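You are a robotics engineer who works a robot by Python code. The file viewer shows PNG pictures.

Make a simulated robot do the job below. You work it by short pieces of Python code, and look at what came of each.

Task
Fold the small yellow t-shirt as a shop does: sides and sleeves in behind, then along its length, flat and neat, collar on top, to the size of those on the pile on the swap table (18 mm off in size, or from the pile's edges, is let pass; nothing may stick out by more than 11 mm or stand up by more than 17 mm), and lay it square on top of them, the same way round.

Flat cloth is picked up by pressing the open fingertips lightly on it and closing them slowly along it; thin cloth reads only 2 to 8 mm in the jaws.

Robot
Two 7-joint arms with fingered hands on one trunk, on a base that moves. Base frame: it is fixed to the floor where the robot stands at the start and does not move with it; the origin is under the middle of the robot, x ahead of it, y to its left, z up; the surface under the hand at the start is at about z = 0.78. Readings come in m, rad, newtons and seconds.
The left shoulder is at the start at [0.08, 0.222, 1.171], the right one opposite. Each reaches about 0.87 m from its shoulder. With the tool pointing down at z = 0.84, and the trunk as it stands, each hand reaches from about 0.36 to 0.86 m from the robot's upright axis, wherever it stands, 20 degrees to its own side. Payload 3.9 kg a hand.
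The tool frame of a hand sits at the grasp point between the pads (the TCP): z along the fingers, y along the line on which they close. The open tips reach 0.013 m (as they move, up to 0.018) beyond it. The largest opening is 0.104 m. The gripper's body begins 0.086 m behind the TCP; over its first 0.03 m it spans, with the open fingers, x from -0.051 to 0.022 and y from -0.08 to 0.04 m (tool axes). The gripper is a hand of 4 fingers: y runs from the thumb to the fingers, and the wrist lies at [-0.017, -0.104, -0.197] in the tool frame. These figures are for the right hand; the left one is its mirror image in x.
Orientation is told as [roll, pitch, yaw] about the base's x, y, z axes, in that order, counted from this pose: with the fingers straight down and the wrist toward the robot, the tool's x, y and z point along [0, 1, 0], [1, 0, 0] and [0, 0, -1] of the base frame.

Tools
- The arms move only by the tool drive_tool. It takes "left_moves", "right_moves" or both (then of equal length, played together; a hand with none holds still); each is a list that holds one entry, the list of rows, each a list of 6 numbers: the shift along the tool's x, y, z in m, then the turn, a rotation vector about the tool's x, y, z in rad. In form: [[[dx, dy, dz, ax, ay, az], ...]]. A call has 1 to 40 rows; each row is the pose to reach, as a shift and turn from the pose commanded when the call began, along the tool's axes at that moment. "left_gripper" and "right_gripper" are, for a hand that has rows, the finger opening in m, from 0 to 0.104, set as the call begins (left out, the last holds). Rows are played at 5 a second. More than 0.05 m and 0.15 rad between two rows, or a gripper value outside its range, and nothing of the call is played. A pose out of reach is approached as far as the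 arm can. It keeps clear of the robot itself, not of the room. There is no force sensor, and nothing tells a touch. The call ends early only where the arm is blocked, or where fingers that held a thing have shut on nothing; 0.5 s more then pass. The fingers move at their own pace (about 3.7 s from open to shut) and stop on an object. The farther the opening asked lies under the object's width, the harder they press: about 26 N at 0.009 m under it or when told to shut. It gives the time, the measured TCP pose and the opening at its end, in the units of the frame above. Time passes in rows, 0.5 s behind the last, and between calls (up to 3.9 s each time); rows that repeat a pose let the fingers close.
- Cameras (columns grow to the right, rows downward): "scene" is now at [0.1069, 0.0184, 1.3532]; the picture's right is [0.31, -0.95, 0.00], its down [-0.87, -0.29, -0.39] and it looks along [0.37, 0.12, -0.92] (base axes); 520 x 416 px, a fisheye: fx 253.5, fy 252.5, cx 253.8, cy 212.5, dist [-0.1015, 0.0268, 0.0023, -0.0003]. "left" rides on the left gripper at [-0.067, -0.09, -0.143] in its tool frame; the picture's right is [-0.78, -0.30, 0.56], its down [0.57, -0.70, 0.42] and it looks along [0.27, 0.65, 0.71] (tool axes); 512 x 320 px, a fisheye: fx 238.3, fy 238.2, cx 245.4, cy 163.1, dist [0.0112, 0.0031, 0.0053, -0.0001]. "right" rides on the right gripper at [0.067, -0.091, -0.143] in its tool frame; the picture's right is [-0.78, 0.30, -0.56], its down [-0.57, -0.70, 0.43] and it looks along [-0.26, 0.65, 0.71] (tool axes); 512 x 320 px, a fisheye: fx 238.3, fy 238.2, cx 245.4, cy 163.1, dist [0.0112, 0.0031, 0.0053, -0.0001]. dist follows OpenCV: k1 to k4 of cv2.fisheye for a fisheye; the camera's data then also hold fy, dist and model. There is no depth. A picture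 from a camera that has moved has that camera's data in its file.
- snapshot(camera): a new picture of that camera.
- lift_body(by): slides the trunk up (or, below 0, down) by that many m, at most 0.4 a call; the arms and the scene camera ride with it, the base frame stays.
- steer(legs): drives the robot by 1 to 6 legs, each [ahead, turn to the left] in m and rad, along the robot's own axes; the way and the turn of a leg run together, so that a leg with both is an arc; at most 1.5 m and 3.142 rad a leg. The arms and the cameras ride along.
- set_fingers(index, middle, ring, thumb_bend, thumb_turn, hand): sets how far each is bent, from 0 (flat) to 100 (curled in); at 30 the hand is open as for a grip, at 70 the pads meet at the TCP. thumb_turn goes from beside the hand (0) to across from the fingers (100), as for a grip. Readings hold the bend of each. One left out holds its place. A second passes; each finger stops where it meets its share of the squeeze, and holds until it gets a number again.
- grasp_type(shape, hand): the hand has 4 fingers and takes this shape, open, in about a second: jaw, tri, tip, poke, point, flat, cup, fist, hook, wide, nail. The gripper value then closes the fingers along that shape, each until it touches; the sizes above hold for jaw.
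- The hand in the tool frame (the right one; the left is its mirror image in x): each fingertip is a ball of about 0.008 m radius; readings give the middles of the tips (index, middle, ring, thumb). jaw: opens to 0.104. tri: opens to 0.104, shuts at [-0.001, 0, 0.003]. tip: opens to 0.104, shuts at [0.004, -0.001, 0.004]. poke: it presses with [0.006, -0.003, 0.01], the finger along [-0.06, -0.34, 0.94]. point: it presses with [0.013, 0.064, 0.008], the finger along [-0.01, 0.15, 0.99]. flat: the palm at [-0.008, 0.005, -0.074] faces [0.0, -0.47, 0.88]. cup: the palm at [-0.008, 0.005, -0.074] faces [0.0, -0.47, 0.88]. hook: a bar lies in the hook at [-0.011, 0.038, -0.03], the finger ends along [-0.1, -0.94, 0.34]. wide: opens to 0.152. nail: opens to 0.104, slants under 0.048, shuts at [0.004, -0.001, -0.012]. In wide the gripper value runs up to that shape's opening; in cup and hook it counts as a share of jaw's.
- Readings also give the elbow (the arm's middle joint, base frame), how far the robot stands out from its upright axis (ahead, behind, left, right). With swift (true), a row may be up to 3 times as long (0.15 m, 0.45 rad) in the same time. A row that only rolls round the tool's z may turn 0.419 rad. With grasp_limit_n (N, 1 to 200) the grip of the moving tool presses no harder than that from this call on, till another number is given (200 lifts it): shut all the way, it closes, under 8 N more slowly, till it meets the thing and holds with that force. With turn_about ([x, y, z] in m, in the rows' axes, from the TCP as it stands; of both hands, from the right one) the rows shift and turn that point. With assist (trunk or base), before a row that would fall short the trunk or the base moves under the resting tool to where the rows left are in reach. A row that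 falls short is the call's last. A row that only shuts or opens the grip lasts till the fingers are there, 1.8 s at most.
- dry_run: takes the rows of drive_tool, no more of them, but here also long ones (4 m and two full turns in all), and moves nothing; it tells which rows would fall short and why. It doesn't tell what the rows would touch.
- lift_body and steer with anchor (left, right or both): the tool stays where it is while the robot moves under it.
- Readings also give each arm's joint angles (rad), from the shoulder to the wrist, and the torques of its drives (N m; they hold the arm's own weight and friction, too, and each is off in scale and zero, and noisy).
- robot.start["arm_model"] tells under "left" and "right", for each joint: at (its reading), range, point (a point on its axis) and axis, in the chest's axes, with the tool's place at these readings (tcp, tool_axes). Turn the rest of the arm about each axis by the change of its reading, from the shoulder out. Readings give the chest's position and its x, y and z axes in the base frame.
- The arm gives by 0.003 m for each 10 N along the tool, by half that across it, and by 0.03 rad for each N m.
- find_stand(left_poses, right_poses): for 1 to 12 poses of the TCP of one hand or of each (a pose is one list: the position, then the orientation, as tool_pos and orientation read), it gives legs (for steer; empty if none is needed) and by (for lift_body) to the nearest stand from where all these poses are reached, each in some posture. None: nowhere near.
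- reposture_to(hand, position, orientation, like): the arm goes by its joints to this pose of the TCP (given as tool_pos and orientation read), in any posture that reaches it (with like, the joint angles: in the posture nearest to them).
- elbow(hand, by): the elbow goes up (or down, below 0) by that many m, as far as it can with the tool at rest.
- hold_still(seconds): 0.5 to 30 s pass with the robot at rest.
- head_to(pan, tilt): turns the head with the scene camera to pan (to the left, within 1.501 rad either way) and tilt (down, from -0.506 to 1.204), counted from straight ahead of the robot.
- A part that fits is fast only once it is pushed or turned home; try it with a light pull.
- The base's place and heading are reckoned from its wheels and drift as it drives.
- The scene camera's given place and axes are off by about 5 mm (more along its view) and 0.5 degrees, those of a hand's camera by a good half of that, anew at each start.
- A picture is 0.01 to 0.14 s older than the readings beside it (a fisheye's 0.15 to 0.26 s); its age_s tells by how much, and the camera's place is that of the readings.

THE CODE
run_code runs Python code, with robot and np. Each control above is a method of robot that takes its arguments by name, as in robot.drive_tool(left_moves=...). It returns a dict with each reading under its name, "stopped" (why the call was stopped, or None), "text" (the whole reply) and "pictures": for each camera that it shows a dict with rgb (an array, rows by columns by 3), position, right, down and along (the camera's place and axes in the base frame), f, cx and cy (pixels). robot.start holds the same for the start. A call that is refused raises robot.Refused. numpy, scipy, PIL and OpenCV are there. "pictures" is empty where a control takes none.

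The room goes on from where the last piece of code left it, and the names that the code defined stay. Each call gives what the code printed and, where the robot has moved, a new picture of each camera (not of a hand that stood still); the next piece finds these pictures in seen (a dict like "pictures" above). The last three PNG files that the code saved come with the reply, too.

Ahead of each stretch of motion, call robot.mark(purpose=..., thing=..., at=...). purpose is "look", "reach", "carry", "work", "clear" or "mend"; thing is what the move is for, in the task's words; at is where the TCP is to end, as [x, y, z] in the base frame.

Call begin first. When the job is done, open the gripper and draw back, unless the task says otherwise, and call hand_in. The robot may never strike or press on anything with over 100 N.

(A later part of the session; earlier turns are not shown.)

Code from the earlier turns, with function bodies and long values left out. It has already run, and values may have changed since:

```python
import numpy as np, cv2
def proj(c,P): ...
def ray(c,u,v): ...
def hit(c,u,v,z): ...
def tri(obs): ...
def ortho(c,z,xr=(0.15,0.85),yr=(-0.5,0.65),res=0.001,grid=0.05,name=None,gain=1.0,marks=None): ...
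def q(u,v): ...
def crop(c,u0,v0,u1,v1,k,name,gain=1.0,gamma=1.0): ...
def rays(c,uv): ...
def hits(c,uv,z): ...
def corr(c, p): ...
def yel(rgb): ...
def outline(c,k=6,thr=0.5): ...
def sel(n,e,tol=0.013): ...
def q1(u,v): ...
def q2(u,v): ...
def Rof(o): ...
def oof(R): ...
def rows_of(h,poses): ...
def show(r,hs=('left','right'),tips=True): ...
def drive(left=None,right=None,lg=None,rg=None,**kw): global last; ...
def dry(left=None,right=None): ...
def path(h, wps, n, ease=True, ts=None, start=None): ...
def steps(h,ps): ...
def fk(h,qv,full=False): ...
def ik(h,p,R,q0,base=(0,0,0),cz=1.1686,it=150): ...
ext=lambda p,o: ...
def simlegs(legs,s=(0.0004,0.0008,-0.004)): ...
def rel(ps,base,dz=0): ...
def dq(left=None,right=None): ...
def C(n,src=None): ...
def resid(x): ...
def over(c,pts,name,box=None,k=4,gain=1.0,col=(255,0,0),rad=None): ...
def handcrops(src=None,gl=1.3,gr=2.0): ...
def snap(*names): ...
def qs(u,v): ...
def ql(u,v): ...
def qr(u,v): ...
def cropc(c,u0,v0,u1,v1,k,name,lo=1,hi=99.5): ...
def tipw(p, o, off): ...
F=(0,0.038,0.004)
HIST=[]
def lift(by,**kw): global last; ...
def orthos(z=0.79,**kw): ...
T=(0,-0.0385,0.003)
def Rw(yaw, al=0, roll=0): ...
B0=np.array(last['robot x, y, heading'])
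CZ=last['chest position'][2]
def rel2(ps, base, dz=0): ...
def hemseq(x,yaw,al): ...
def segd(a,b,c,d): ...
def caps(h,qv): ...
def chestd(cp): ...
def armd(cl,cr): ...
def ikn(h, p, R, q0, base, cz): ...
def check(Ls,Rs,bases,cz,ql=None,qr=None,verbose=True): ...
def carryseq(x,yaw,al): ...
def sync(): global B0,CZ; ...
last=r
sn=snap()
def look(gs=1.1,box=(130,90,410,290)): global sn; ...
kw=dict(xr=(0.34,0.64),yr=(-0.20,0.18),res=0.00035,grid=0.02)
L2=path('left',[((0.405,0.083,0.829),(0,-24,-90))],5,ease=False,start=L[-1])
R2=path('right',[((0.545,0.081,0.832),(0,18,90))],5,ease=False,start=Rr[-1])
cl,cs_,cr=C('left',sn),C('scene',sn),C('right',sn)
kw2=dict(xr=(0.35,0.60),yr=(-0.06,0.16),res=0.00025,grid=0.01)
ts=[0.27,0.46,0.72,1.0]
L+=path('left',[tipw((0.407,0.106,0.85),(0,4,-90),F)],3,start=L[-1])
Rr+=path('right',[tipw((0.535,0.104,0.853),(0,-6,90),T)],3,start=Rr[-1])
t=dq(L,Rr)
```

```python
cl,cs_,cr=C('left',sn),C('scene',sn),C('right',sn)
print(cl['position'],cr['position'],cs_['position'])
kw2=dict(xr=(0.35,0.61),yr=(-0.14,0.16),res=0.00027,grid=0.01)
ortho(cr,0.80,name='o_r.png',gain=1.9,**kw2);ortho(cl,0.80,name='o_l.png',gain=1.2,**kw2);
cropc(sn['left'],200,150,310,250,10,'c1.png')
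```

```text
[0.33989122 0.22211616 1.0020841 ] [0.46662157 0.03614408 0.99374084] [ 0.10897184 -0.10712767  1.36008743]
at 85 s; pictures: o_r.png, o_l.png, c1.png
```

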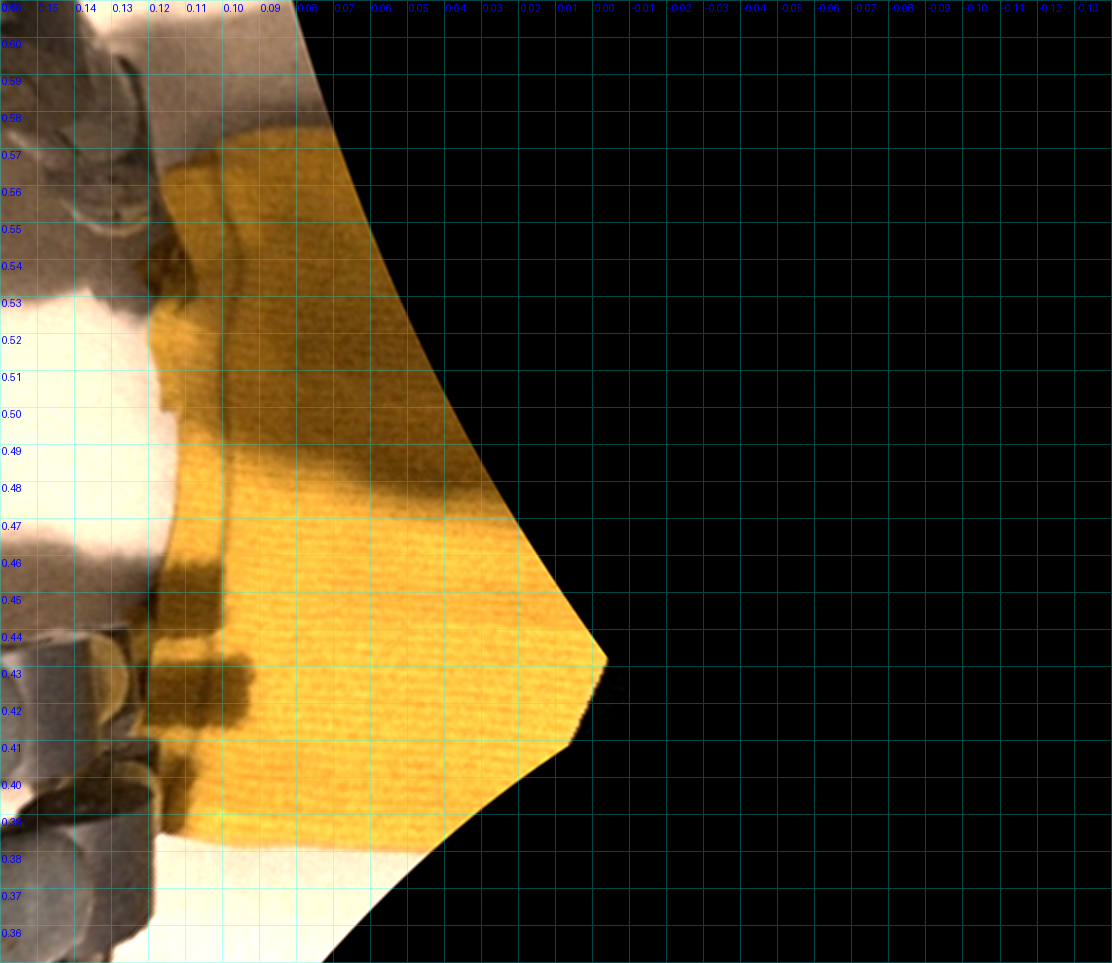

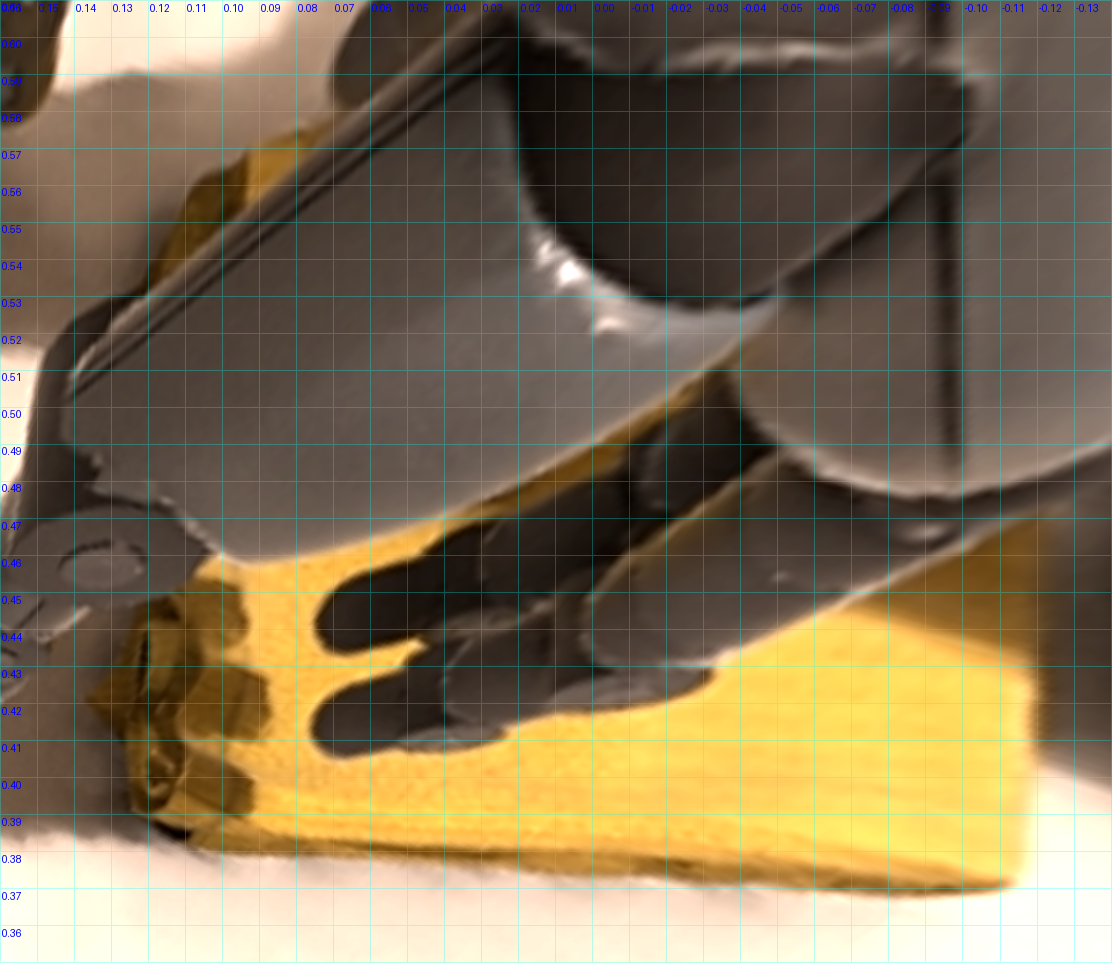

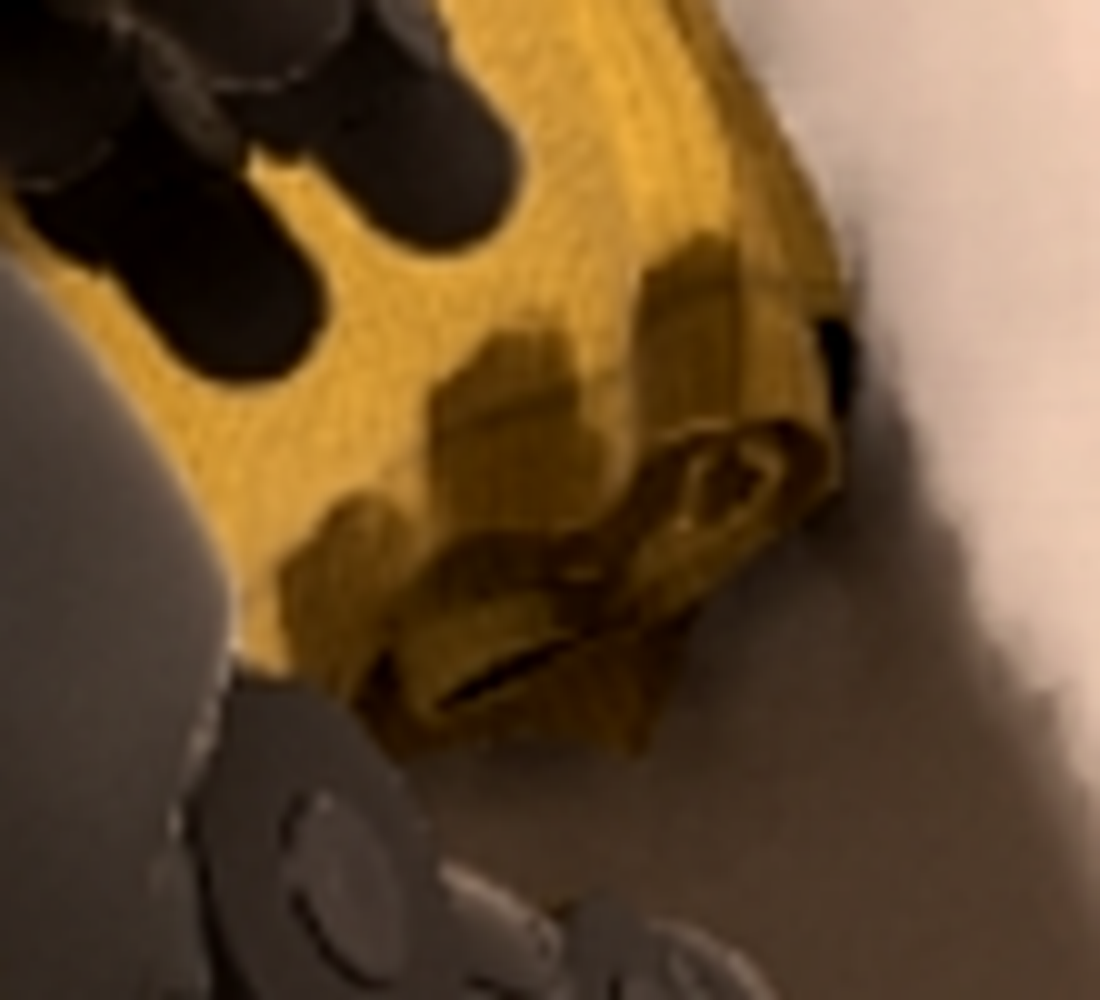

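```python
L=path('left',[((0.410,0.090,0.845),(0,0,-90)),((0.410,0.082,0.822),(0,0,-90))],6)+[ext((0.410,0.082,z),(0,0,-90)) for z in (0.812,0.805,0.800,0.796)]
Rr=path('right',[((0.542,0.088,0.848),(0,0,90)),((0.543,0.079,0.825),(0,0,90))],6)+[ext((0.543,0.079,z),(0,0,90)) for z in (0.815,0.808,0.803,0.799)]
def cseq(x,yaw,pf):
    return [ext((x+dx,y,z),(0,pf*f,yaw)) for dx,y,z,f in ((0,0.062,0.80,0),(0,0.04,0.88,0),(0.005,-0.03,0.97,0.1),(0.02,-0.11,1.02,0.25),(0.032,-0.19,1.0,0.45),(0.032,-0.27,0.93,0.75),(0.032,-0.352,0.858,1),(0.032,-0.368,0.862,0.7))]+[ext((x+0.032,-0.335,0.858),(0,-10*np.sign(pf),yaw)),ext((x+0.032,-0.43,0.858),(0,-10*np.sign(pf),yaw))]
for pl in (34,40,46):
    print(pl,dq(L+cseq(0.41,-90,pl),Rr+cseq(0.543,90,-40)))
o=check(cseq(0.41,-90,36),cseq(0.543,90,-40),B0,CZ,last['left_joint angles'],last['right_joint angles'])
qv=last['right_joint angles']
for p,R in cseq(0.543,90,-40):
    qv,e=ik('right',p,R,qv,B0,CZ); pts=fk('right',qv,True)[2]+[B0[0],B0[1],CZ]; print(np.round(pts[3],3),np.round(pts[5],3))
c=C('left',sn); 
```

```text
34 every row is in reach
40 left hand would fall short: row 17 (row 17: the arm would meet the robot's body; short by 0.009 m and 0.017 rad; the last pose is in reach with the trunk moved by 0.05 m; with assist the robot looks for a place from which the rows are in reach)
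46 left hand would fall short: row 17, 18 (row 17: the arm would meet the robot's body; short by 0.027 m and 0.052 rad; the last pose is in reach with the trunk moved by 0.05 m; with assist the robot looks for a place from which the rows are in reach)
[0.06 0.8 ] L [ 0.1  1.  -0.4  2.2  1.4 -1.3 -0.9] 0.0 R [ 1.3  0.2 -1.4  1.2  1.6 -0.8 -0.5] 0.0 gap 0.049 hand/hand chest 0.2 0.17
[0.04 0.88] L [ 0.2  1.  -0.3  2.3  1.5 -1.4 -0.7] 0.0 R [ 1.3  0.4 -1.3  1.4  1.6 -0.9 -0.4] 0.0 gap 0.049 hand/hand chest 0.2 0.19
[-0.03  0.97] L [ 0.6  1.  -0.4  2.3  1.6 -1.5 -0.4] 0.0 R [ 1.3  0.7 -1.1  1.6  1.7 -1.  -0.4] 0.0 gap 0.049 hand/hand chest 0.18 0.21
[-0.11  1.02] L [ 1.   0.8 -0.7  2.2  1.6 -1.5 -0.1] 0.0 R [ 1.2  0.9 -0.9  1.7  1.9 -1.1 -0.6] 0.0 gap 0.049 hand/hand chest 0.2 0.23
[-0.19  1.  ] L [ 1.2  0.6 -1.   2.   1.5 -1.5 -0. ] 0.0 R [ 1.   1.  -0.7  1.7  2.  -1.2 -0.9] 0.0 gap 0.049 hand/hand chest 0.2 0.24
[-0.27  0.93] L [ 1.4  0.3 -1.2  1.6  1.4 -1.5  0. ] 0.0 R [ 0.7  0.9 -0.5  1.5  2.2 -1.3 -1.2] 0.0 gap 0.049 hand/hand chest 0.19 0.23
[-0.35  0.86] L [ 1.5 -0.2 -1.4  1.   1.4 -1.4 -0.1] 0.0 R [ 0.6  0.8 -0.3  1.1  2.2 -1.6 -1.5] 0.0 gap 0.049 hand/hand chest 0.14 0.21
[-0.37  0.86] L [ 1.5 -0.1 -1.4  1.2  1.4 -1.3 -0.1] 0.0 R [ 0.6  0.8 -0.3  1.2  2.  -1.5 -1.4] 0.0 gap 0.049 hand/hand chest 0.16 0.22
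[-0.34  0.86] L [ 1.1  0.4 -1.3  1.7  1.2 -0.7 -0.1] 0.0 R [ 0.7  0.9 -0.7  1.6  1.5 -1.4 -0.9] 0.0 gap 0.049 hand/hand chest 0.18 0.23
[-0.43  0.86] L [ 1.2  0.1 -1.3  1.4  1.2 -0.7 -0.1] 0.0 R [ 0.7  1.  -0.6  1.5  1.7 -1.4 -1.1] 0.0 gap 0.049 hand/hand chest 0.16 0.25
[ 0.363 -0.32   1.097] [ 0.56  -0.045  0.997]
[ 0.373 -0.36   1.139] [ 0.56  -0.067  1.077]
[ 0.361 -0.438  1.173] [ 0.565 -0.15   1.159]
[ 0.332 -0.5    1.18 ] [ 0.579 -0.249  1.195]
[ 0.295 -0.544  1.155] [ 0.591 -0.352  1.155]
[ 0.26  -0.566  1.106] [ 0.59  -0.461  1.048]
[ 0.261 -0.546  1.063] [ 0.59  -0.561  0.942]
[ 0.254 -0.564  1.088] [ 0.59  -0.555  0.986]
[ 0.281 -0.557  1.147] [ 0.59  -0.406  1.07 ]
[ 0.257 -0.578  1.154] [ 0.59  -0.501  1.07 ]
at 85 s; pictures: scene
```

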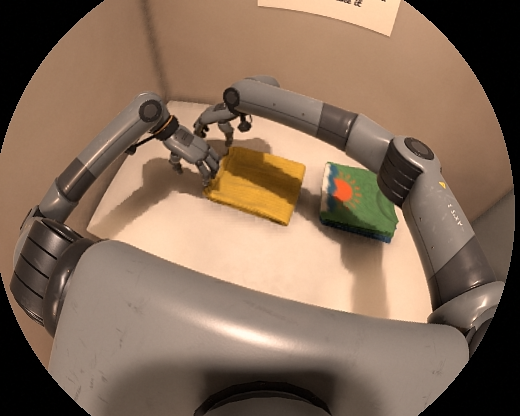

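```python
robot.mark(purpose='reach',thing='open end of the folded yellow t-shirt',at=[0.543,0.079,0.799])
print(steps('left',L),steps('right',Rr))
r=drive(L,Rr,lg=0.043,rg=0.043); show(r)
sn=snap(); HIST.append(sn); handcrops(sn,1.2,1.9)
```

```text
(np.float64(0.0165), 0.025) (np.float64(0.0166), 0.036)
t 87.2 stopped None
left [0.4097 0.0814 0.7975] [  0.2  -0.1 -90. ] err mm [-0.3 -0.6  1.5] rot [-0.002 -0.003 -0.   ] open 0.0432 bend [54.0, 54.0, 53.0, 53.0, 100.0]
   tips [[0.4009, 0.0526, 0.7934], [0.4205, 0.053, 0.7932], [0.442, 0.0516, 0.7976], [0.4092, 0.1109, 0.795]]
   tq [7.29, 8.45, 4.66, 3.2, -0.49, 0.1, -0.1] q [0.035, 0.949, -0.297, 2.14, 1.443, -1.325, -0.967]
right [0.5428 0.0789 0.8006] [-0.1 -0.1 89.8] err mm [-0.2 -0.1  1.6] rot [ 0.001 -0.002 -0.004] open 0.0434 bend [54.0, 54.0, 53.0, 53.0, 100.0]
   tips [[0.5338, 0.1082, 0.7967], [0.5536, 0.1078, 0.7965], [0.5756, 0.1086, 0.7997], [0.5429, 0.0477, 0.7975]]
   tq [15.46, 2.57, 5.71, 1.88, -0.22, 0.27, 0.23] q [1.3, 0.175, -1.403, 1.124, 1.656, -0.759, -0.517]
at 87 s; pictures: scene, right, left, hands.png
```

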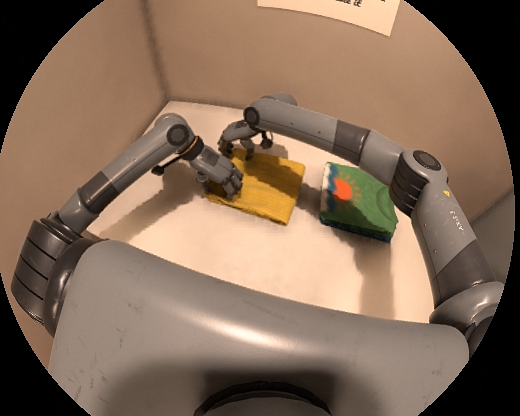

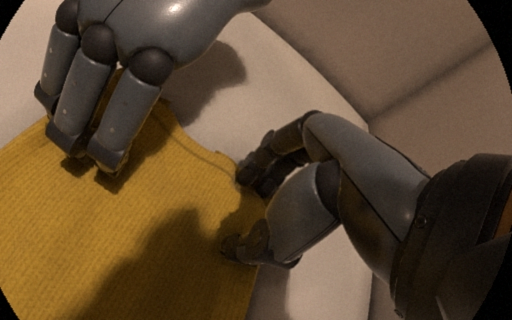

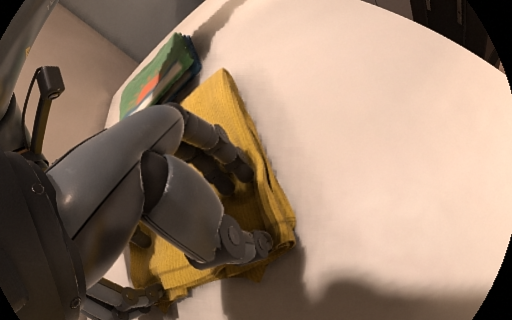

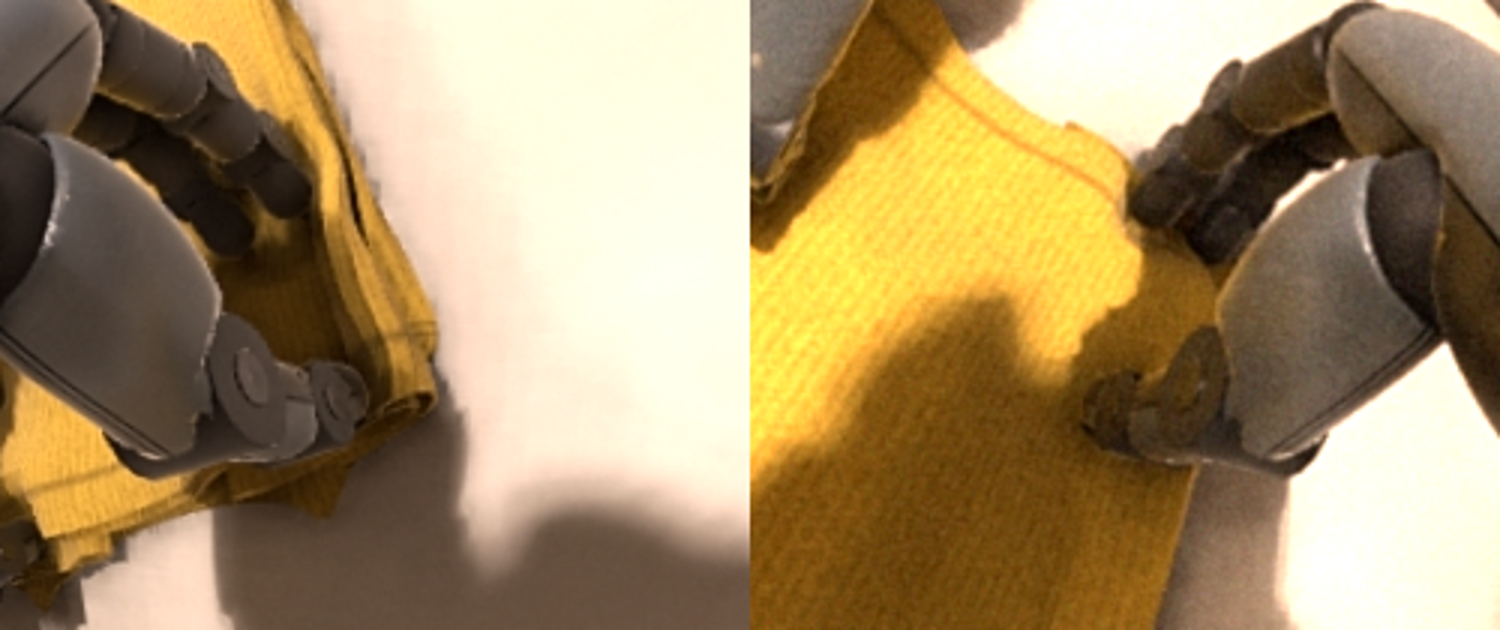

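```python
robot.mark(purpose='reach',thing='pinch all layers of the folded yellow t-shirt',at=[0.543,0.058,0.797])
fr=[0.2,0.4,0.6,0.8,1,1,1,1]
L=[ext((0.410,0.082-0.020*f,0.7935),(0,0,-90)) for f in fr]
Rr=[ext((0.543,0.079-0.020*f,0.7965),(0,0,90)) for f in fr]
r=drive(L,Rr,lg=0.0,rg=0.0,grasp_limit_n=7.5); show(r)
sn0=snap('left','right'); HIST.append(sn0)
robot.mark(purpose='carry',thing='folded yellow t-shirt onto the pile',at=[0.575,-0.35,0.86])
L=L[-1:]+path('left',[((0.410,0.048,0.852),(0,0,-90))],5)
Rr=Rr[-1:]+path('right',[((0.543,0.045,0.855),(0,0,90))],5)
r=drive(L,Rr,lg=0.0,rg=0.0,grasp_limit_n=26); show(r)
look()
```

```text
t 89.3 stopped None
left [0.4087 0.0596 0.7974] [  0.4  -0.2 -90.2] err mm [-1.3 -2.4  3.9] rot [-0.003 -0.007 -0.003] open 0.0058 bend [69.0, 70.0, 71.0, 62.0, 100.0]
   tips [[0.4013, 0.0518, 0.7931], [0.4193, 0.0546, 0.7935], [0.439, 0.0568, 0.7962], [0.4086, 0.0817, 0.7931]]
   tq [6.79, 8.31, 3.68, 2.11, -1.44, -0.24, -0.11] q [0.063, 0.923, -0.346, 2.155, 1.4, -1.312, -0.92]
right [0.542  0.0602 0.8015] [-0.3 -0.3 89.8] err mm [-1.   1.2  5. ] rot [ 0.005 -0.005 -0.004] open 0.0 bend [66.0, 68.0, 71.0, 68.0, 100.0]
   tips [[0.5349, 0.0696, 0.7962], [0.5529, 0.0687, 0.7965], [0.5714, 0.0618, 0.8009], [0.5432, 0.0444, 0.7977]]
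   tq [13.27, 3.91, 3.08, -0.15, -0.52, -0.57, -0.02] q [1.302, 0.246, -1.428, 1.204, 1.67, -0.735, -0.508]
t 91.8 stopped None
left [0.4094 0.0481 0.8515] [  0.2   0.  -90. ] err mm [-0.6  0.1 -0.5] rot [-0.    -0.003 -0.   ] open 0.0 bend [70.0, 71.0, 72.0, 66.0, 100.0]
   tips [[0.4029, 0.0451, 0.8481], [0.4202, 0.0457, 0.8461], [0.4383, 0.0476, 0.8501], [0.4112, 0.0624, 0.8488]]
   tq [9.79, 7.8, 5.7, 3.91, -0.18, 0.5, -0.05] q [0.112, 0.941, -0.278, 2.255, 1.449, -1.396, -0.794]
right [0.5429 0.0447 0.8547] [-0.1 -0.1 89.8] err mm [-0.1 -0.3 -0.3] rot [ 0.002 -0.002 -0.004] open 0.0 bend [70.0, 70.0, 72.0, 68.0, 100.0]
   tips [[0.5357, 0.0502, 0.8504], [0.5538, 0.0515, 0.8504], [0.5724, 0.0451, 0.8549], [0.544, 0.0329, 0.8515]]
   tq [18.36, 3.41, 9.02, 0.56, -0.43, 0.48, 0.08] q [1.356, 0.372, -1.384, 1.37, 1.667, -0.798, -0.424]
at 92 s; pictures: scene, right, left, c1.png, c2.png, c3.png
```

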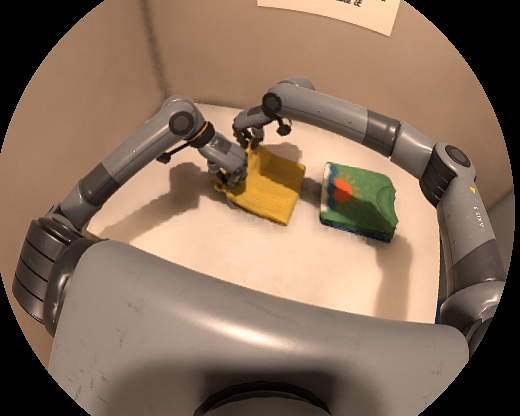

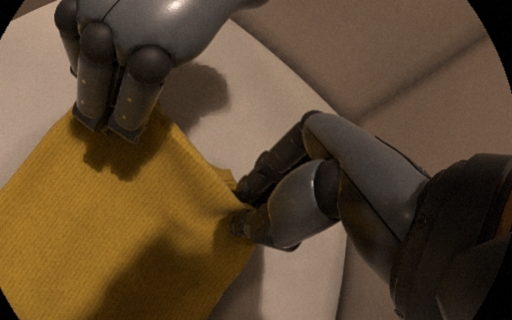

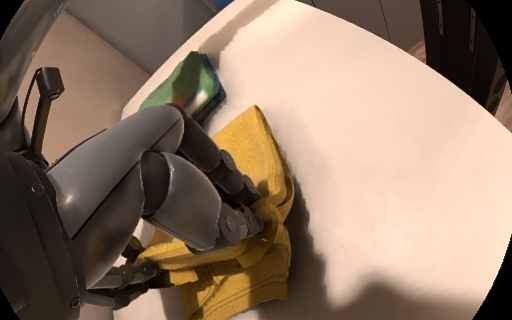

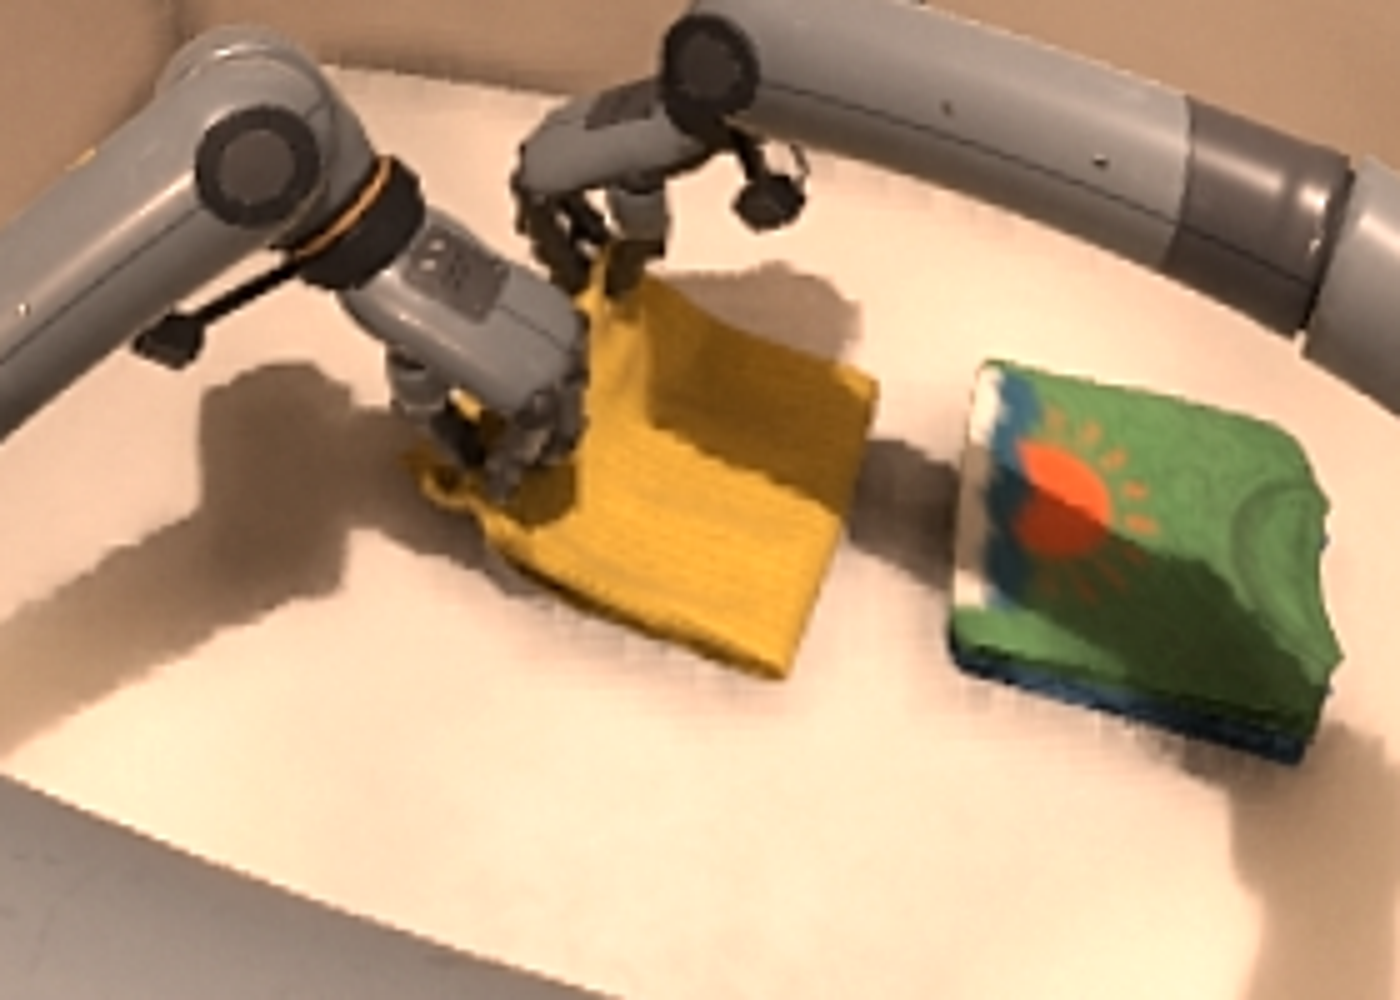

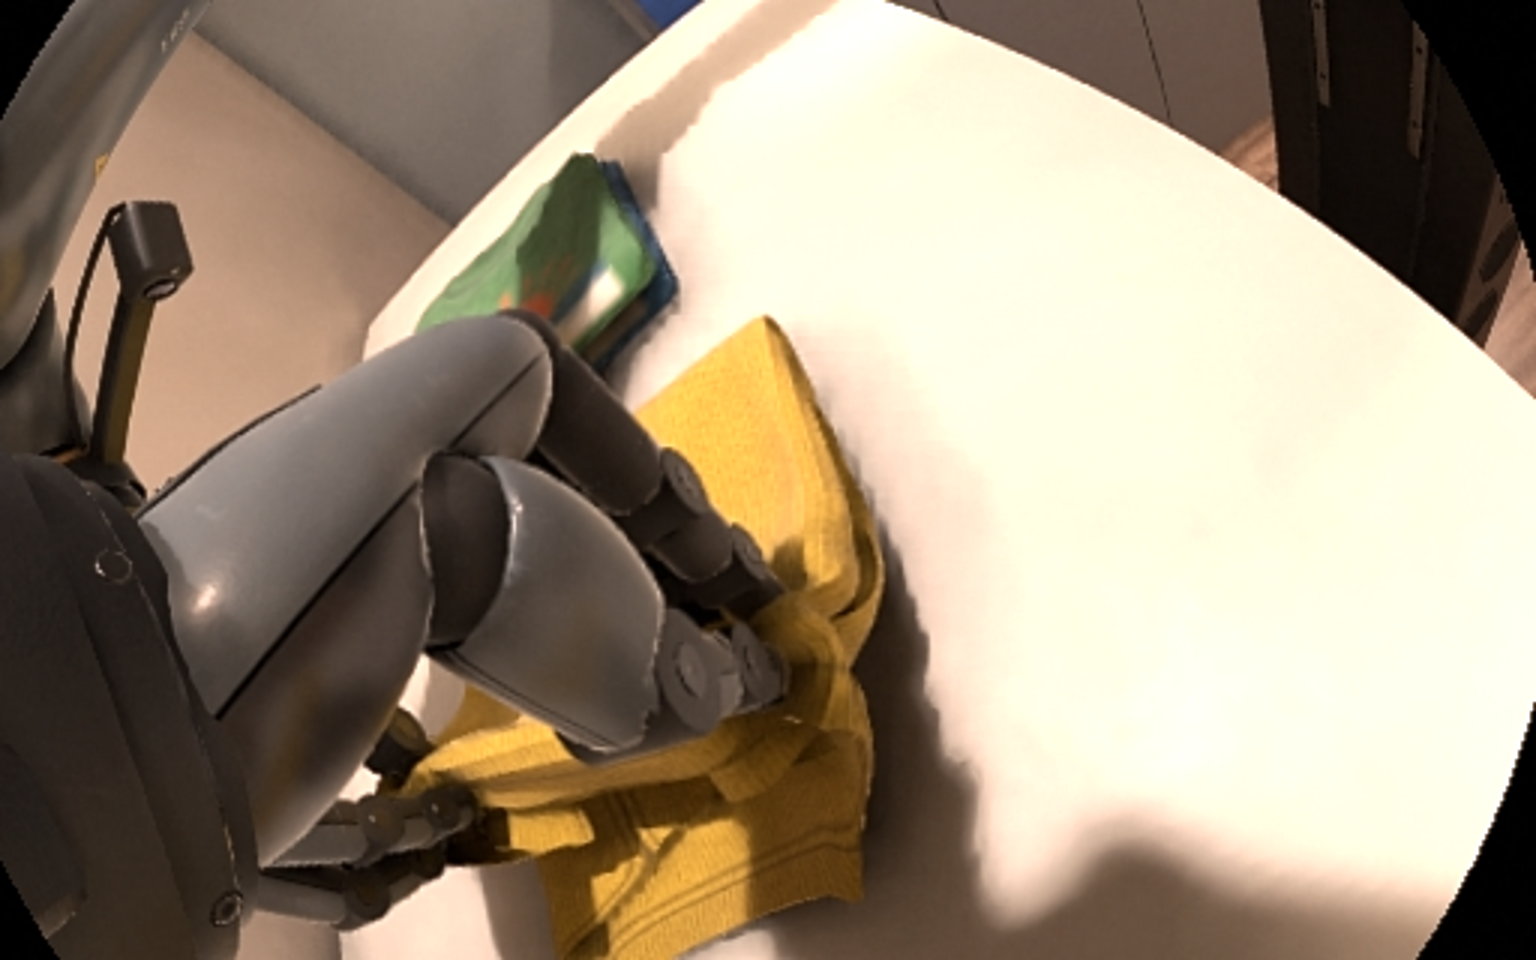

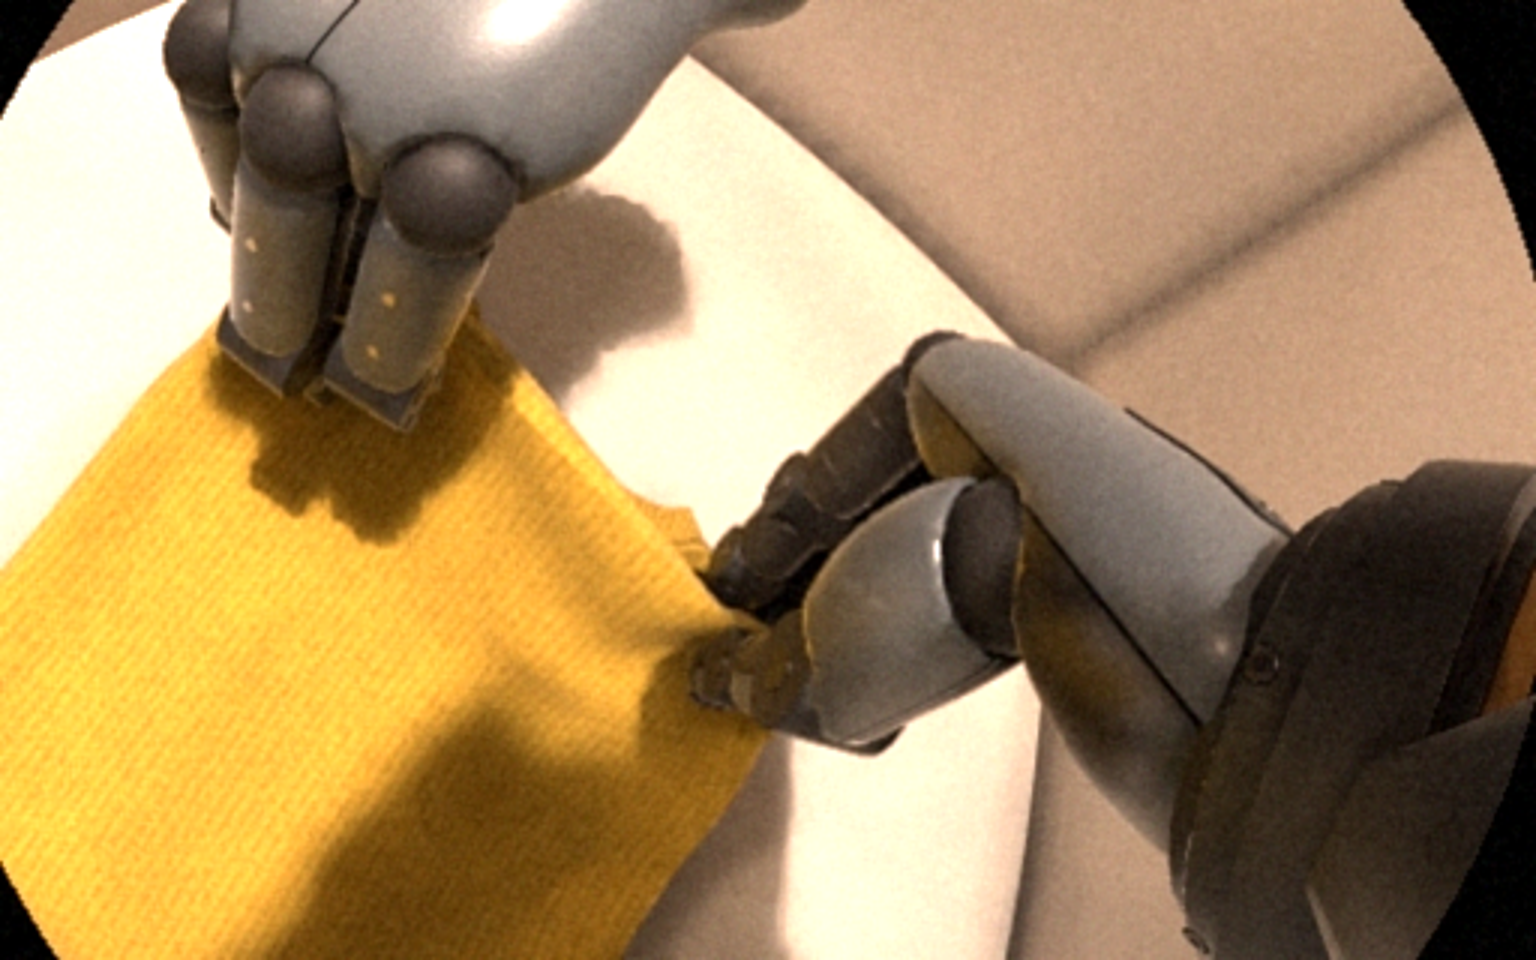

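```python
cropc(sn['left'],110,160,320,320,7,'c1.png')
cropc(sn0['left'],110,160,320,320,7,'c2.png')
cropc(sn['scene'],195,125,315,235,10,'c3.png')
cl,cs_,cr=C('left',sn),C('scene',sn),C('right',sn)
print('near neck tip',tri([(cl,*q(862,900)),(cs_,130+(405+.5)/5-.5,90+(455+.5)/5-.5)]))
print('far neck tip',hit(cr,*q(692,508),0.784))
```

```text
near neck tip (array([0.43135759, 0.11196783, 0.80558334]), [array([-6.3,  0.7]), array([-1. ,  1.7])])
far neck tip [0.53827959 0.12666649 0.784     ]
at 92 s; pictures: c1.png, c2.png, c3.png
```

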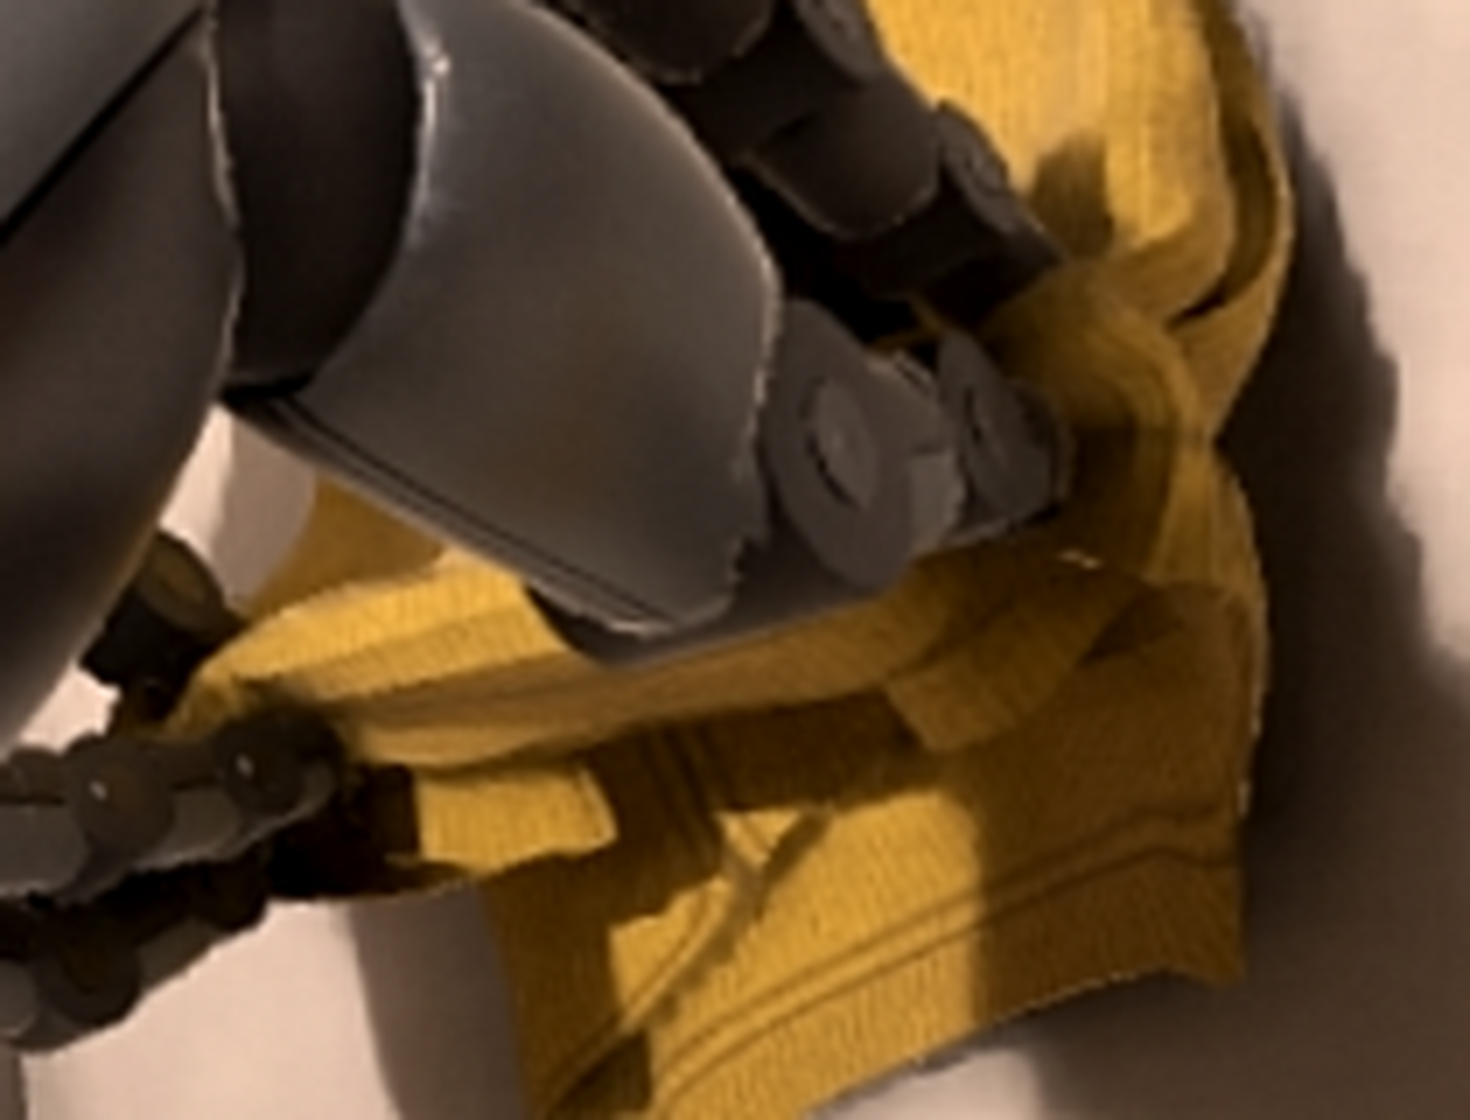

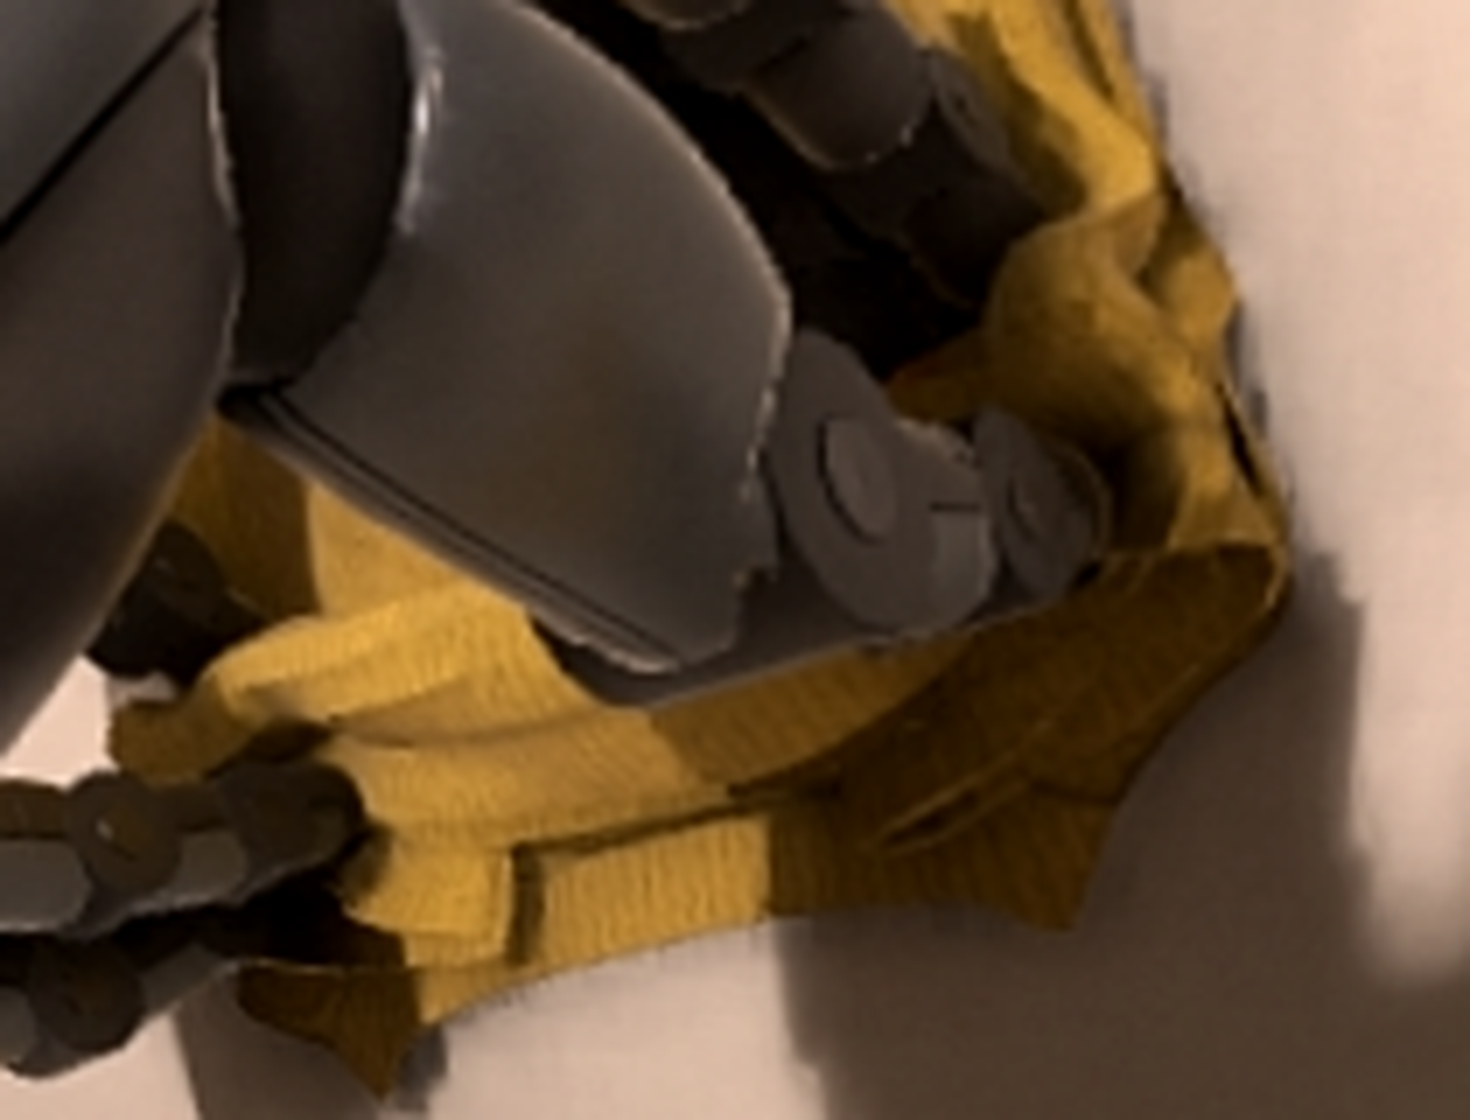

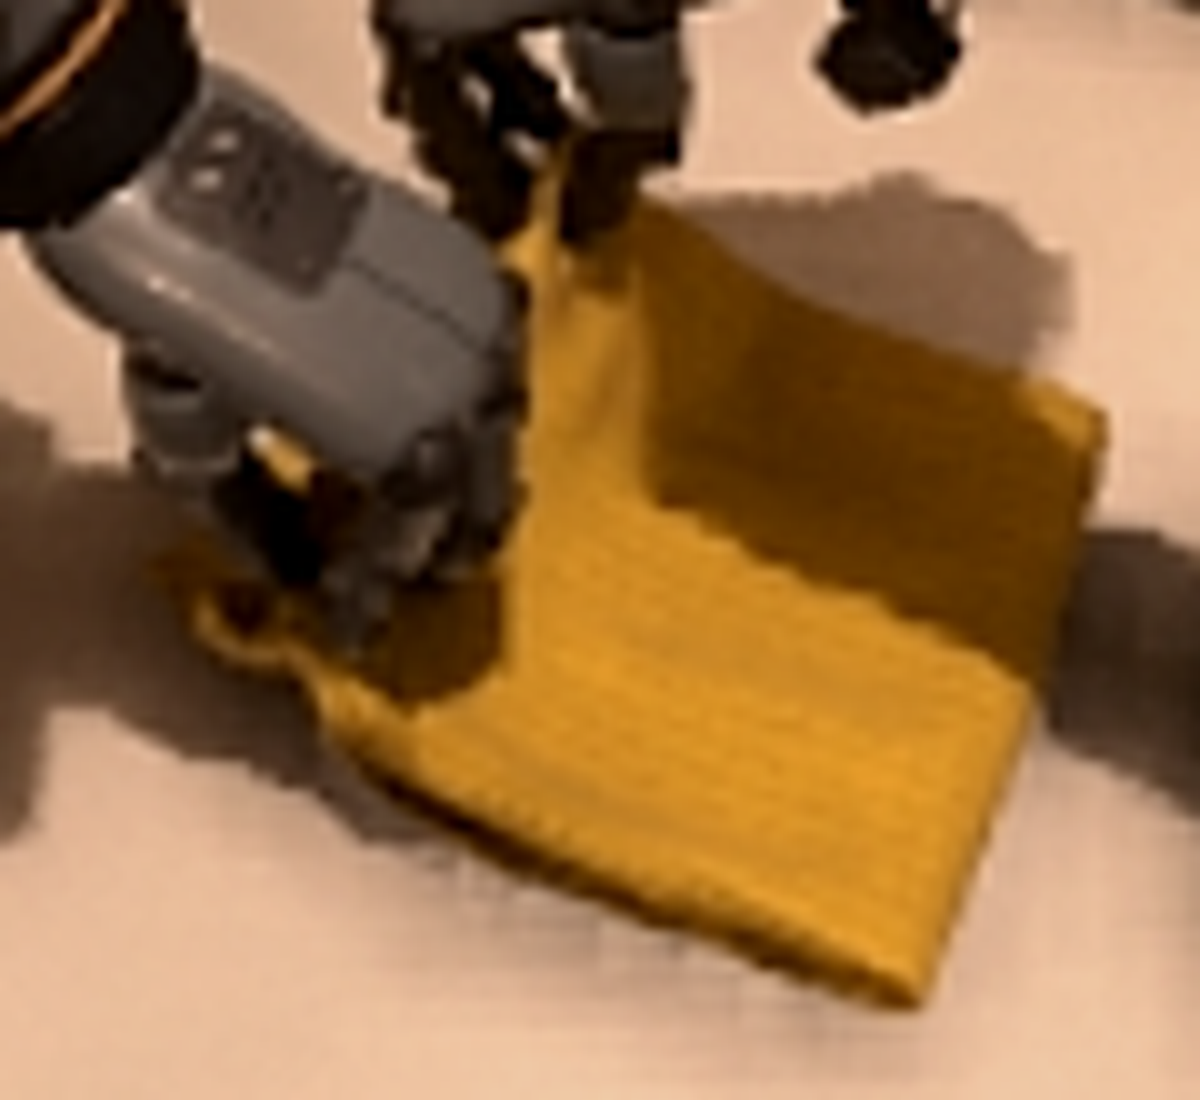

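```python
robot.mark(purpose='mend',thing='open end of the folded yellow t-shirt, to grip all its layers',at=[0.543,0.093,0.806])
L=path('left',[((0.410,0.056,0.82),(0,0,-90)),((0.410,0.061,0.802),(0,0,-90))],6)
Rr=path('right',[((0.543,0.053,0.823),(0,0,90)),((0.543,0.058,0.805),(0,0,90))],6)
r=drive(L,Rr)
fr=[0.17,0.34,0.5,0.67,0.84,1,1]
L=[ext((0.410,0.061+0.034*f,0.802+0.003*f),(0,0,-90)) for f in fr]
Rr=[ext((0.543,0.058+0.034*f,0.805+0.003*f),(0,0,90)) for f in fr]
r=drive(L,Rr,lg=0.068,rg=0.068); show(r)
look()
```

```text
t 95.6 stopped None
left [0.4097 0.0953 0.8042] [  0.1   0.  -90. ] err mm [-0.3  0.3 -0.8] rot [-0.    -0.002 -0.   ] open 0.0672 bend [44.0, 44.0, 44.0, 45.0, 99.0]
   tips [[0.3984, 0.0522, 0.8004], [0.4204, 0.0533, 0.8009], [0.4426, 0.0527, 0.8048], [0.4101, 0.1382, 0.8012]]
   tq [10.05, 8.52, 5.19, 4.13, -0.29, 0.38, -0.04] q [0.017, 0.965, -0.25, 2.14, 1.475, -1.347, -0.988]
right [0.5434 0.0918 0.8074] [ 0.   0.  89.8] err mm [ 0.4 -0.2 -0.6] rot [ 0.     0.    -0.004] open 0.0682 bend [43.0, 44.0, 44.0, 44.0, 99.0]
   tips [[0.5326, 0.1343, 0.803], [0.5542, 0.1343, 0.8032], [0.5761, 0.134, 0.8062], [0.5428, 0.0483, 0.8046]]
   tq [17.99, 2.76, 7.39, 1.66, -0.44, 0.6, 0.19] q [1.321, 0.138, -1.396, 1.082, 1.667, -0.77, -0.517]
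at 96 s; pictures: scene, right, left, c1.png, c2.png, c3.png
```

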